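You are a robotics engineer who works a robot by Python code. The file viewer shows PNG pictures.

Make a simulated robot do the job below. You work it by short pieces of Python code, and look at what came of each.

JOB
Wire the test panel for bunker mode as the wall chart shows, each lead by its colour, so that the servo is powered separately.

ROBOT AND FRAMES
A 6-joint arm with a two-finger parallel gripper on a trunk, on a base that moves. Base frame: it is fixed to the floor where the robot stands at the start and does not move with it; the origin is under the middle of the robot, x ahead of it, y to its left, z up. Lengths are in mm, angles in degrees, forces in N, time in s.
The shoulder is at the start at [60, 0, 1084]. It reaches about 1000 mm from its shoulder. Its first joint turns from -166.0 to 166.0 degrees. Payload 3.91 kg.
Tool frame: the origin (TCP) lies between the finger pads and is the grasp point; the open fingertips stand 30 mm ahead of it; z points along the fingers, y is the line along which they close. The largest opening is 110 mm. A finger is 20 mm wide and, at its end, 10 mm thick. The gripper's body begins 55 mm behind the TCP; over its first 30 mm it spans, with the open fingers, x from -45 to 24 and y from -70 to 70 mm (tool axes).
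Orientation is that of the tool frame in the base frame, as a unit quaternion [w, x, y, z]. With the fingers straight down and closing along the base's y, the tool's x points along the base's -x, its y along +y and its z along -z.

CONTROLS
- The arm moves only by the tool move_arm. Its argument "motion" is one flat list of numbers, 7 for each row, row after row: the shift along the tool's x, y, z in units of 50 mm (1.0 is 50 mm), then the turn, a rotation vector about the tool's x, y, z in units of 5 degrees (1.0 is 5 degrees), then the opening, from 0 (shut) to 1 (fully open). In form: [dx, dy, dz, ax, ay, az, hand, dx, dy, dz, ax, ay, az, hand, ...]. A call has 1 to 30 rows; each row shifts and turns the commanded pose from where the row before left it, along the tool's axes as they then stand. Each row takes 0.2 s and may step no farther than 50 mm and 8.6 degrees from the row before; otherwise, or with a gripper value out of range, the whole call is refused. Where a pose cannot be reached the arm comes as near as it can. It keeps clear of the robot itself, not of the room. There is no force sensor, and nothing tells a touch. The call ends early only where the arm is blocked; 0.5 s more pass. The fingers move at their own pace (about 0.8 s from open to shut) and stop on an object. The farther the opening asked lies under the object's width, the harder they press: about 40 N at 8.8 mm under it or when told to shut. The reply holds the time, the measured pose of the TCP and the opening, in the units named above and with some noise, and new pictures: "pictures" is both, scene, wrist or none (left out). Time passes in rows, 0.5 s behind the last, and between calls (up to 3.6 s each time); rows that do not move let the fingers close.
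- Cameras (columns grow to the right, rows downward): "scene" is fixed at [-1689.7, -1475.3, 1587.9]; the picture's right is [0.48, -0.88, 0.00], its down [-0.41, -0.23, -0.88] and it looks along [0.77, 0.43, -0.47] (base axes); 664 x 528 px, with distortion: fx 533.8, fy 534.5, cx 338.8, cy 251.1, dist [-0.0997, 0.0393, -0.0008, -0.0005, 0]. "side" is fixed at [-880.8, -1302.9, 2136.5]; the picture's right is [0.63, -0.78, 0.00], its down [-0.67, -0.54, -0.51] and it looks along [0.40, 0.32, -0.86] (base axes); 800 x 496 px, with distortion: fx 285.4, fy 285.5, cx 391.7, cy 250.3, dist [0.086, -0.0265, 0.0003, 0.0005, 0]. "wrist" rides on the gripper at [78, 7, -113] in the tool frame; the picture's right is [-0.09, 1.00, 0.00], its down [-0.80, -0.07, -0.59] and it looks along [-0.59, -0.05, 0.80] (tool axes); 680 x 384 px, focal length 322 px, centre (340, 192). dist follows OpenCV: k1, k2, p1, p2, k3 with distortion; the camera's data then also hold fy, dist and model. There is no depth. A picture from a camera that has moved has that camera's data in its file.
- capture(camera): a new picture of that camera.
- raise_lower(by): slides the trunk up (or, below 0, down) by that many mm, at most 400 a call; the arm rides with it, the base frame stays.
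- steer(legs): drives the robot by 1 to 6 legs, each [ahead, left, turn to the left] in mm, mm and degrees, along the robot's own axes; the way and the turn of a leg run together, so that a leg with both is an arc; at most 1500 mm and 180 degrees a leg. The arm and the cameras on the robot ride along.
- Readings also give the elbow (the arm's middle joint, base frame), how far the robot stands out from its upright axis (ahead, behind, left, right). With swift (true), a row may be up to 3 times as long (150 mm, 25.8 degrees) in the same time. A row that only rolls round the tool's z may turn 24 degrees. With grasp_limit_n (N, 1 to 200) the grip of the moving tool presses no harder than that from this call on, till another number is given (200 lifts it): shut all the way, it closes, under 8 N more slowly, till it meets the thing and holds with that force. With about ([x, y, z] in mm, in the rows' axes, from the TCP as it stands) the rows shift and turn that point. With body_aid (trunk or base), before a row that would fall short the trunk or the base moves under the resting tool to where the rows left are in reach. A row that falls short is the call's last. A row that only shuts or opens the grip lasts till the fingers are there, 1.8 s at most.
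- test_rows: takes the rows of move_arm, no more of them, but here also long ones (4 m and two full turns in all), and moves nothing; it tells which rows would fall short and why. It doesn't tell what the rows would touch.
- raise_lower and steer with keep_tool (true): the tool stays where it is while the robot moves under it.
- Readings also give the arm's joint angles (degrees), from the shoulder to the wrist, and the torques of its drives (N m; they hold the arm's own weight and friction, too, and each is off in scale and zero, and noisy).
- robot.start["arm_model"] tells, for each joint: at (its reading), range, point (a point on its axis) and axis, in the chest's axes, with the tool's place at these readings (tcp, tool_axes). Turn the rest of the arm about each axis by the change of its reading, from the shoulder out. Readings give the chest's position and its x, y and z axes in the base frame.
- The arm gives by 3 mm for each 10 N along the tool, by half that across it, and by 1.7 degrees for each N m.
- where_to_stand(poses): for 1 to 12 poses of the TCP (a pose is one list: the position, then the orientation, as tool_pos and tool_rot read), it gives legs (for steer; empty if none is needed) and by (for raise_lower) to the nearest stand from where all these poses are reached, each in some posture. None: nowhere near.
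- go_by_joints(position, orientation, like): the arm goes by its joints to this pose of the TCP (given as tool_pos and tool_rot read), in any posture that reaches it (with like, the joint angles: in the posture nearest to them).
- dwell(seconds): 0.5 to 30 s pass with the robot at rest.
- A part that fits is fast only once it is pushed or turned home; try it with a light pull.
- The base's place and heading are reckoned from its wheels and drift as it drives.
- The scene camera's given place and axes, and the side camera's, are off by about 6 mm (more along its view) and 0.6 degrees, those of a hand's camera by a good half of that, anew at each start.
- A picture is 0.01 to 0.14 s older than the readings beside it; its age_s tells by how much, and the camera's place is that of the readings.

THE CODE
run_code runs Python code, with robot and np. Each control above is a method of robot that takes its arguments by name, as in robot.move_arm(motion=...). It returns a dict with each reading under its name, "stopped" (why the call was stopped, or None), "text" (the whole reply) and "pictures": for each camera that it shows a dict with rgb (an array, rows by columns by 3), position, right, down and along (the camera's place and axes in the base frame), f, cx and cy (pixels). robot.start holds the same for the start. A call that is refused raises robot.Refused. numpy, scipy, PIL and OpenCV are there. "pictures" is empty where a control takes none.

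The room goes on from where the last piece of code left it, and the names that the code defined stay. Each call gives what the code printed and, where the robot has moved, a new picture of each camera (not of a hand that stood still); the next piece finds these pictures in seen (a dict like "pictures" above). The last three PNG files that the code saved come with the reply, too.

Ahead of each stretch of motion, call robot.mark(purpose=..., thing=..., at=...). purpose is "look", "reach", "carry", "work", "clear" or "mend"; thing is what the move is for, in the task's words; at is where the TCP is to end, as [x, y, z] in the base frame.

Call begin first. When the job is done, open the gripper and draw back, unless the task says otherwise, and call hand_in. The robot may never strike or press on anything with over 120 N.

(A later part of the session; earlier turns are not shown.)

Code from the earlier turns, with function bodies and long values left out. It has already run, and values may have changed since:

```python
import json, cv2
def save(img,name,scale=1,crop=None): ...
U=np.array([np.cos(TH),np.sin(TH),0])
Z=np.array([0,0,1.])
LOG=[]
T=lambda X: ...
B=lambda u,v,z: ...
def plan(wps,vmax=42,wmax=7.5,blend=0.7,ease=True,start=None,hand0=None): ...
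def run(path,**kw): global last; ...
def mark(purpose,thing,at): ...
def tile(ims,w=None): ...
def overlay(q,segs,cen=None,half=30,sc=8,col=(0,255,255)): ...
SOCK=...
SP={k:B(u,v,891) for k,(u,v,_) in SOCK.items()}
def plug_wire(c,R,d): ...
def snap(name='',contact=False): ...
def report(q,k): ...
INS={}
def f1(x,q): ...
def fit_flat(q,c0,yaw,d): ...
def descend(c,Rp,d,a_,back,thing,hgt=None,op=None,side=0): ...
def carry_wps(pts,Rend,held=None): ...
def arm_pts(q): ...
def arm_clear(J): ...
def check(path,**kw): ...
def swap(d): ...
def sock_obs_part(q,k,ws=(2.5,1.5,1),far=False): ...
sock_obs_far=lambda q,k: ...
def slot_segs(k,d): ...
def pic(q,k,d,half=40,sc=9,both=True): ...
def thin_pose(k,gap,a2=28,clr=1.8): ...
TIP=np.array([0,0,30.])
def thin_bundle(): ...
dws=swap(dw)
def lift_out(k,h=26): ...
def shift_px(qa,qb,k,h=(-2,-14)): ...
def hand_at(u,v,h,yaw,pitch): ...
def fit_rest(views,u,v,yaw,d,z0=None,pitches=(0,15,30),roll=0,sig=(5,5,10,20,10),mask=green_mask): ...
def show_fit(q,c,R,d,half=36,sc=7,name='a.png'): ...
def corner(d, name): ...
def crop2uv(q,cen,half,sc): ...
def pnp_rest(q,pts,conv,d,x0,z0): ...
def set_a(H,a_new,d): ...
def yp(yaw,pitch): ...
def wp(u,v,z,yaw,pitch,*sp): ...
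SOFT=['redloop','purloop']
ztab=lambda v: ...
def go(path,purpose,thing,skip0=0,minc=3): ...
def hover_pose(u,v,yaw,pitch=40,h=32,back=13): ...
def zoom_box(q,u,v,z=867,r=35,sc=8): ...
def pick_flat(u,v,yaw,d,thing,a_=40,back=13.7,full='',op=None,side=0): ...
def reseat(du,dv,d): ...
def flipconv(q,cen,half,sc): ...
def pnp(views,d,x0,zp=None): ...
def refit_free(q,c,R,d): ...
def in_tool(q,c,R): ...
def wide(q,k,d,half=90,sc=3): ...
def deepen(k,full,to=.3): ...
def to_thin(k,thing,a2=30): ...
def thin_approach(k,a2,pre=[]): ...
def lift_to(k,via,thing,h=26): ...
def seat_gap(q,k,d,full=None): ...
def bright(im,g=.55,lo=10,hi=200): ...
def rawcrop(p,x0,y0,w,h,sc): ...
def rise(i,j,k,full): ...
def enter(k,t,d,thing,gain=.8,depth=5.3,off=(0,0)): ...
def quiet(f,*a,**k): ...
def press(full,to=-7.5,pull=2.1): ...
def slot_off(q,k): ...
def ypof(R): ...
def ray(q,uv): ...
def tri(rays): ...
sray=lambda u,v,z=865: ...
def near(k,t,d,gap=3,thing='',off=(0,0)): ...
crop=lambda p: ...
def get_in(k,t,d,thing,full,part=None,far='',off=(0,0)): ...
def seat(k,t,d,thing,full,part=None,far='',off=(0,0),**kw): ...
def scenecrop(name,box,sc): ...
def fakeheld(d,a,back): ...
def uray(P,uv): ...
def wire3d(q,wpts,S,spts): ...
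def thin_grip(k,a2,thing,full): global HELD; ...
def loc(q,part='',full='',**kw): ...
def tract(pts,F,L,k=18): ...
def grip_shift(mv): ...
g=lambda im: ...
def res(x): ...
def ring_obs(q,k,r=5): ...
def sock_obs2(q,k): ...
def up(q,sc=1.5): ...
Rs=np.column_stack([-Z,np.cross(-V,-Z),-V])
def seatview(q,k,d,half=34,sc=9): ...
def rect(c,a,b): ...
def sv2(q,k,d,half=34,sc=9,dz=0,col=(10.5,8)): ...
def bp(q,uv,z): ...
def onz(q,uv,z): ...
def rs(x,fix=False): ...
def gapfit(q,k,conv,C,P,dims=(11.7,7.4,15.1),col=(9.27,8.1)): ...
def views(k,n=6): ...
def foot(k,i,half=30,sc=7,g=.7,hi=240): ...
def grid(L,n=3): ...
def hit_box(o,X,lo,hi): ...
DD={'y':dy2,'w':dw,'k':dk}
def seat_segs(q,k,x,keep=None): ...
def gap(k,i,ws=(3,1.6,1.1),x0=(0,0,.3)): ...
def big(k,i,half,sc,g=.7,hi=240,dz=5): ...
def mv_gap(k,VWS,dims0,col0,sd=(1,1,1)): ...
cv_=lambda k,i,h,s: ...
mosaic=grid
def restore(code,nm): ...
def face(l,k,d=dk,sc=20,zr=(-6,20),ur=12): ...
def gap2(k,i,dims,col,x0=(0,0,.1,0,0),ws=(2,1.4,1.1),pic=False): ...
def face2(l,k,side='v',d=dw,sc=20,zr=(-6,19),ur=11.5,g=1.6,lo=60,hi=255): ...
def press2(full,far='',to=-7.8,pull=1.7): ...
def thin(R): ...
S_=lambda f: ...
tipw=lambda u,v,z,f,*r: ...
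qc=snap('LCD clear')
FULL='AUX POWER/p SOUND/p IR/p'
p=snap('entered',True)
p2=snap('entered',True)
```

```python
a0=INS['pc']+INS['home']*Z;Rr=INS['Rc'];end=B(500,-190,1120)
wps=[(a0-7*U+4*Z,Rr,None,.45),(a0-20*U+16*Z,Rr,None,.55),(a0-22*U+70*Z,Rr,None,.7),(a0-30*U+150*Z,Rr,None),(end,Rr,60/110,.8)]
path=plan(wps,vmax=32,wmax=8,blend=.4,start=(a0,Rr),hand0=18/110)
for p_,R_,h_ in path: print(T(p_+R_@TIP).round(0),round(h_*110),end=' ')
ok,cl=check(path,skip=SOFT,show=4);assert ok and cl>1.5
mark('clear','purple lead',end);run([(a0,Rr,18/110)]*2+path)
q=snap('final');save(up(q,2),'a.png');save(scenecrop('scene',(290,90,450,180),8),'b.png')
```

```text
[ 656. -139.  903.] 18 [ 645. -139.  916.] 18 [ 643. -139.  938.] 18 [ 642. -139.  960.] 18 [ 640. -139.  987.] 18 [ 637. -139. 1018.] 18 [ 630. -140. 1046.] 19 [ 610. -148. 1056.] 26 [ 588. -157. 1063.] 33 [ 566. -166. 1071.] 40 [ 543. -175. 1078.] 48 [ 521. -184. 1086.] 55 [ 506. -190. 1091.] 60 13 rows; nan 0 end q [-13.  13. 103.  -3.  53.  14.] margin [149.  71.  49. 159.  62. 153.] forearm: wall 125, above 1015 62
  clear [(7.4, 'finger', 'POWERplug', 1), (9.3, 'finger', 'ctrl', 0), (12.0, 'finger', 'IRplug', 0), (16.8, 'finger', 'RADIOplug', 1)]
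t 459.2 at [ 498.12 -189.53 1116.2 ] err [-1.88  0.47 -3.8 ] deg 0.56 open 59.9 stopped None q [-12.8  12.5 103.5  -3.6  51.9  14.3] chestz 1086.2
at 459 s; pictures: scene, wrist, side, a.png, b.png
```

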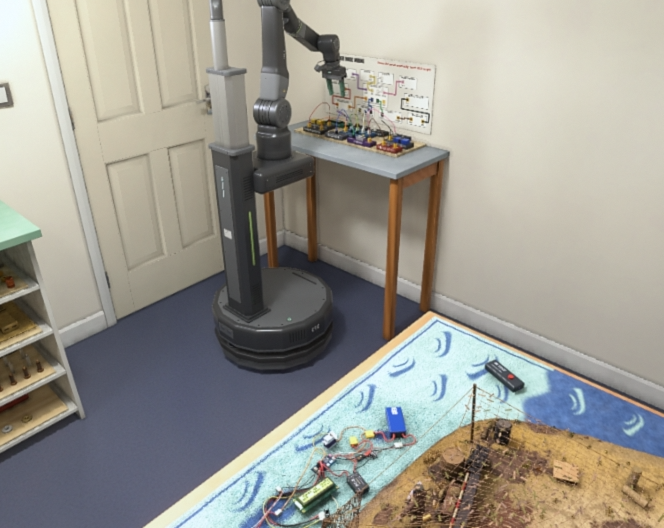

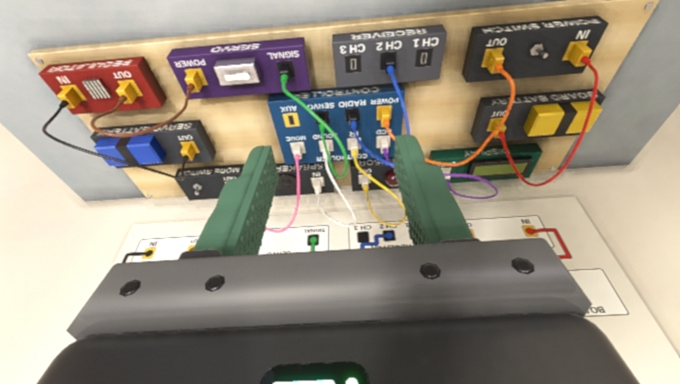

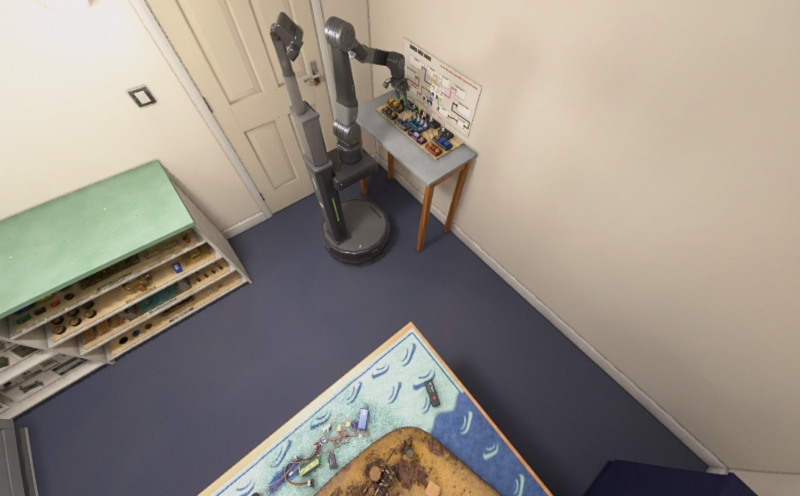

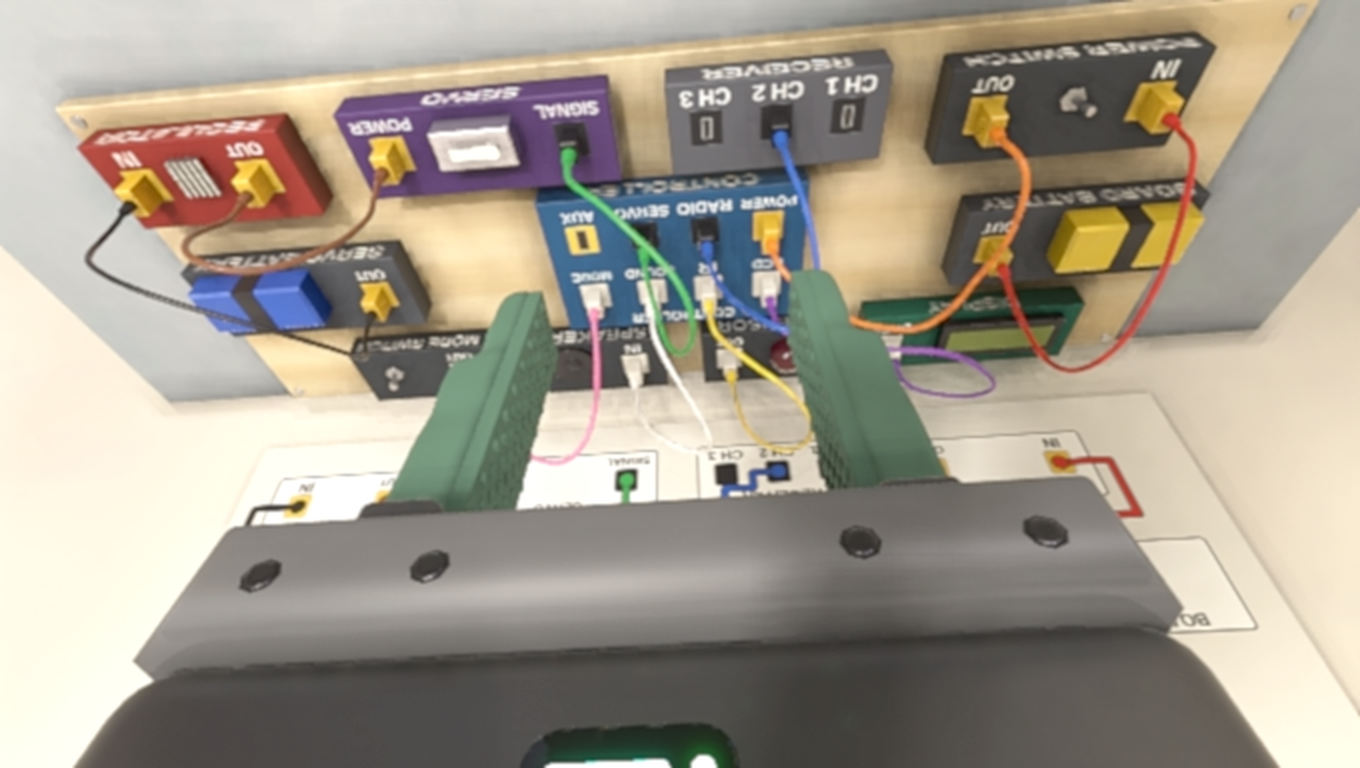

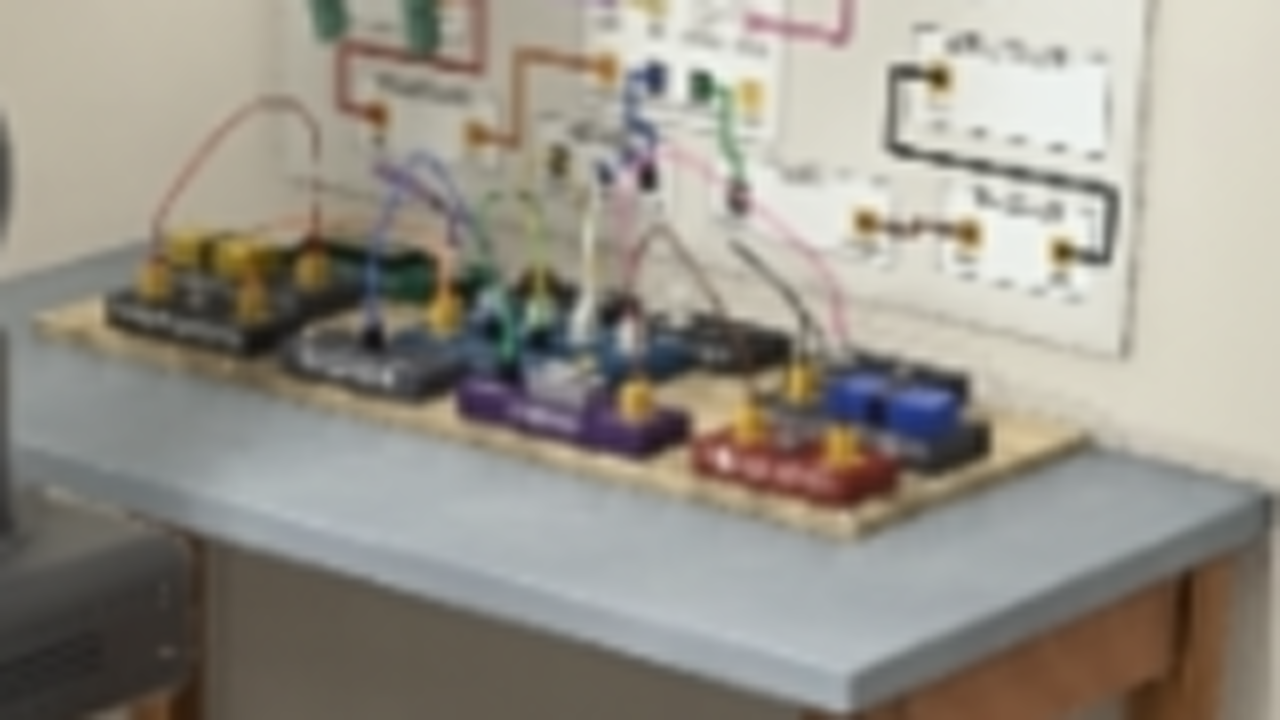

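```python
loc(q,full='AUX CH1 CH3')
im=np.asarray(LOG[1]['rgb']);save(cv2.resize(im[::-1,::-1] if LOG[1]['down'][2]>0 else im,None,fx=2.2,fy=2.2,interpolation=cv2.INTER_CUBIC),'a.png')
ims=[]
for k in 'BAT SWIN SWOUT POWER DATA LCD SENS IR SPK SOUND MSW MODE CH2 RADIO SIG SERVO SPOW ROUT SBAT RIN'.split():
    l=LOG[-2] if k in('MSW','DATA') else q
    i_=overlay(l,plug_wire(SP[k],Rs,DD[SOCK[k][2]])[:12],cen=SP[k]+7*Z,half=20,sc=7,col=(255,0,0));cv2.putText(i_,k,(3,14),0,.5,(0,255,255),1);ims.append(i_)
save(mosaic(ims,5),'b.png')
```

```text
loc res {'AUX': [0.1, 0.0], 'CH1': [0.0, -0.2], 'CH3': [-0.1, 0.1]} shift [-0.26 -0.05 -0.2 ]
at 459 s; pictures: a.png, b.png
```

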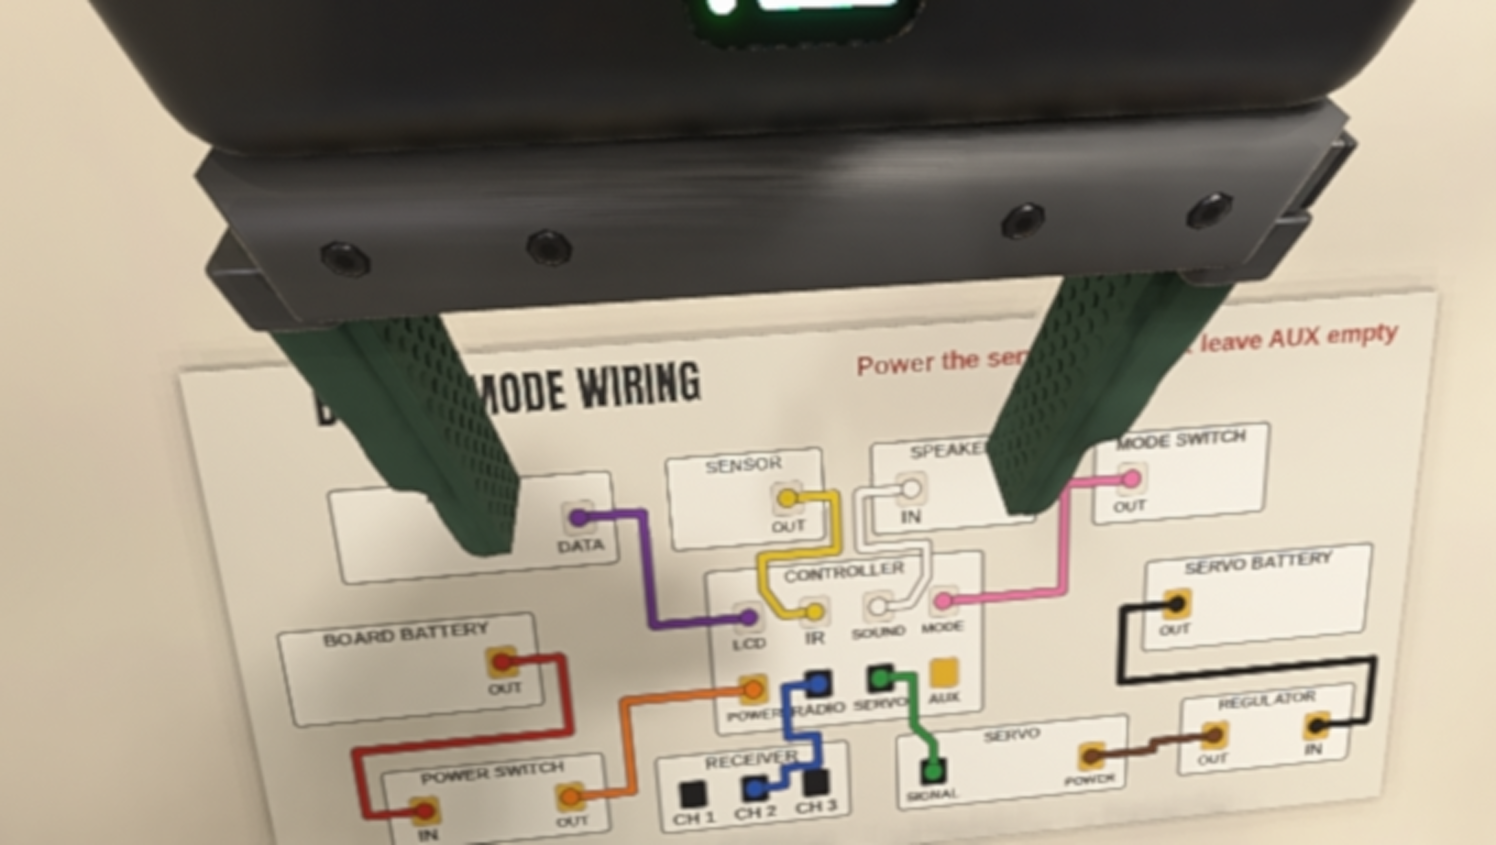

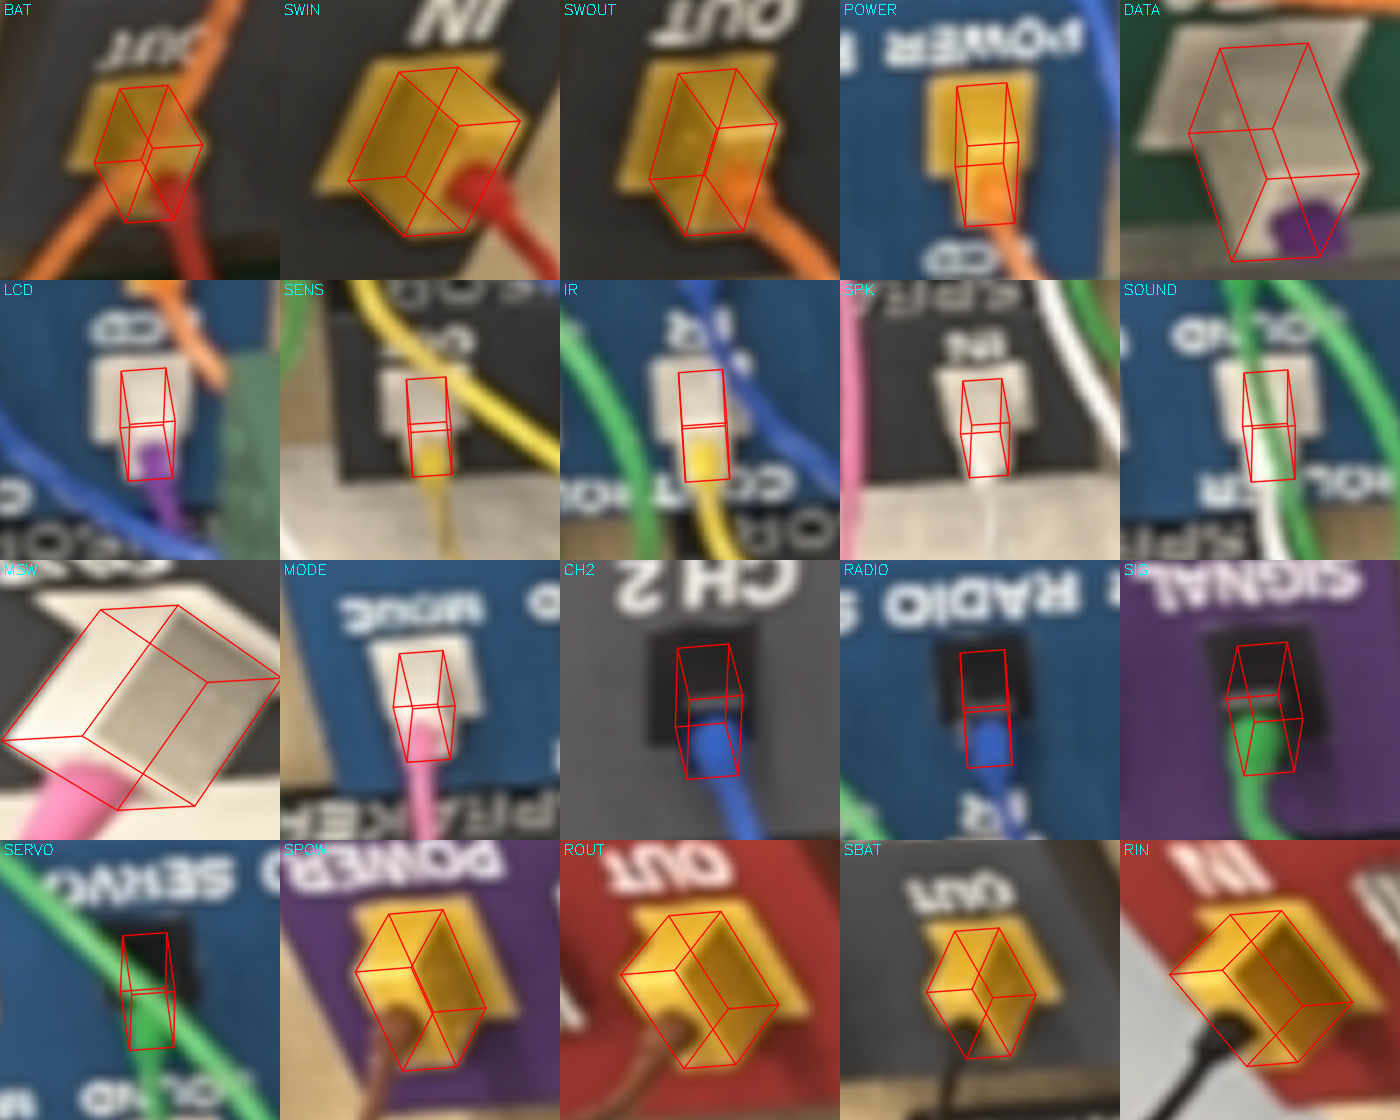

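Request:
hand_in()

```text
Handed in.
```

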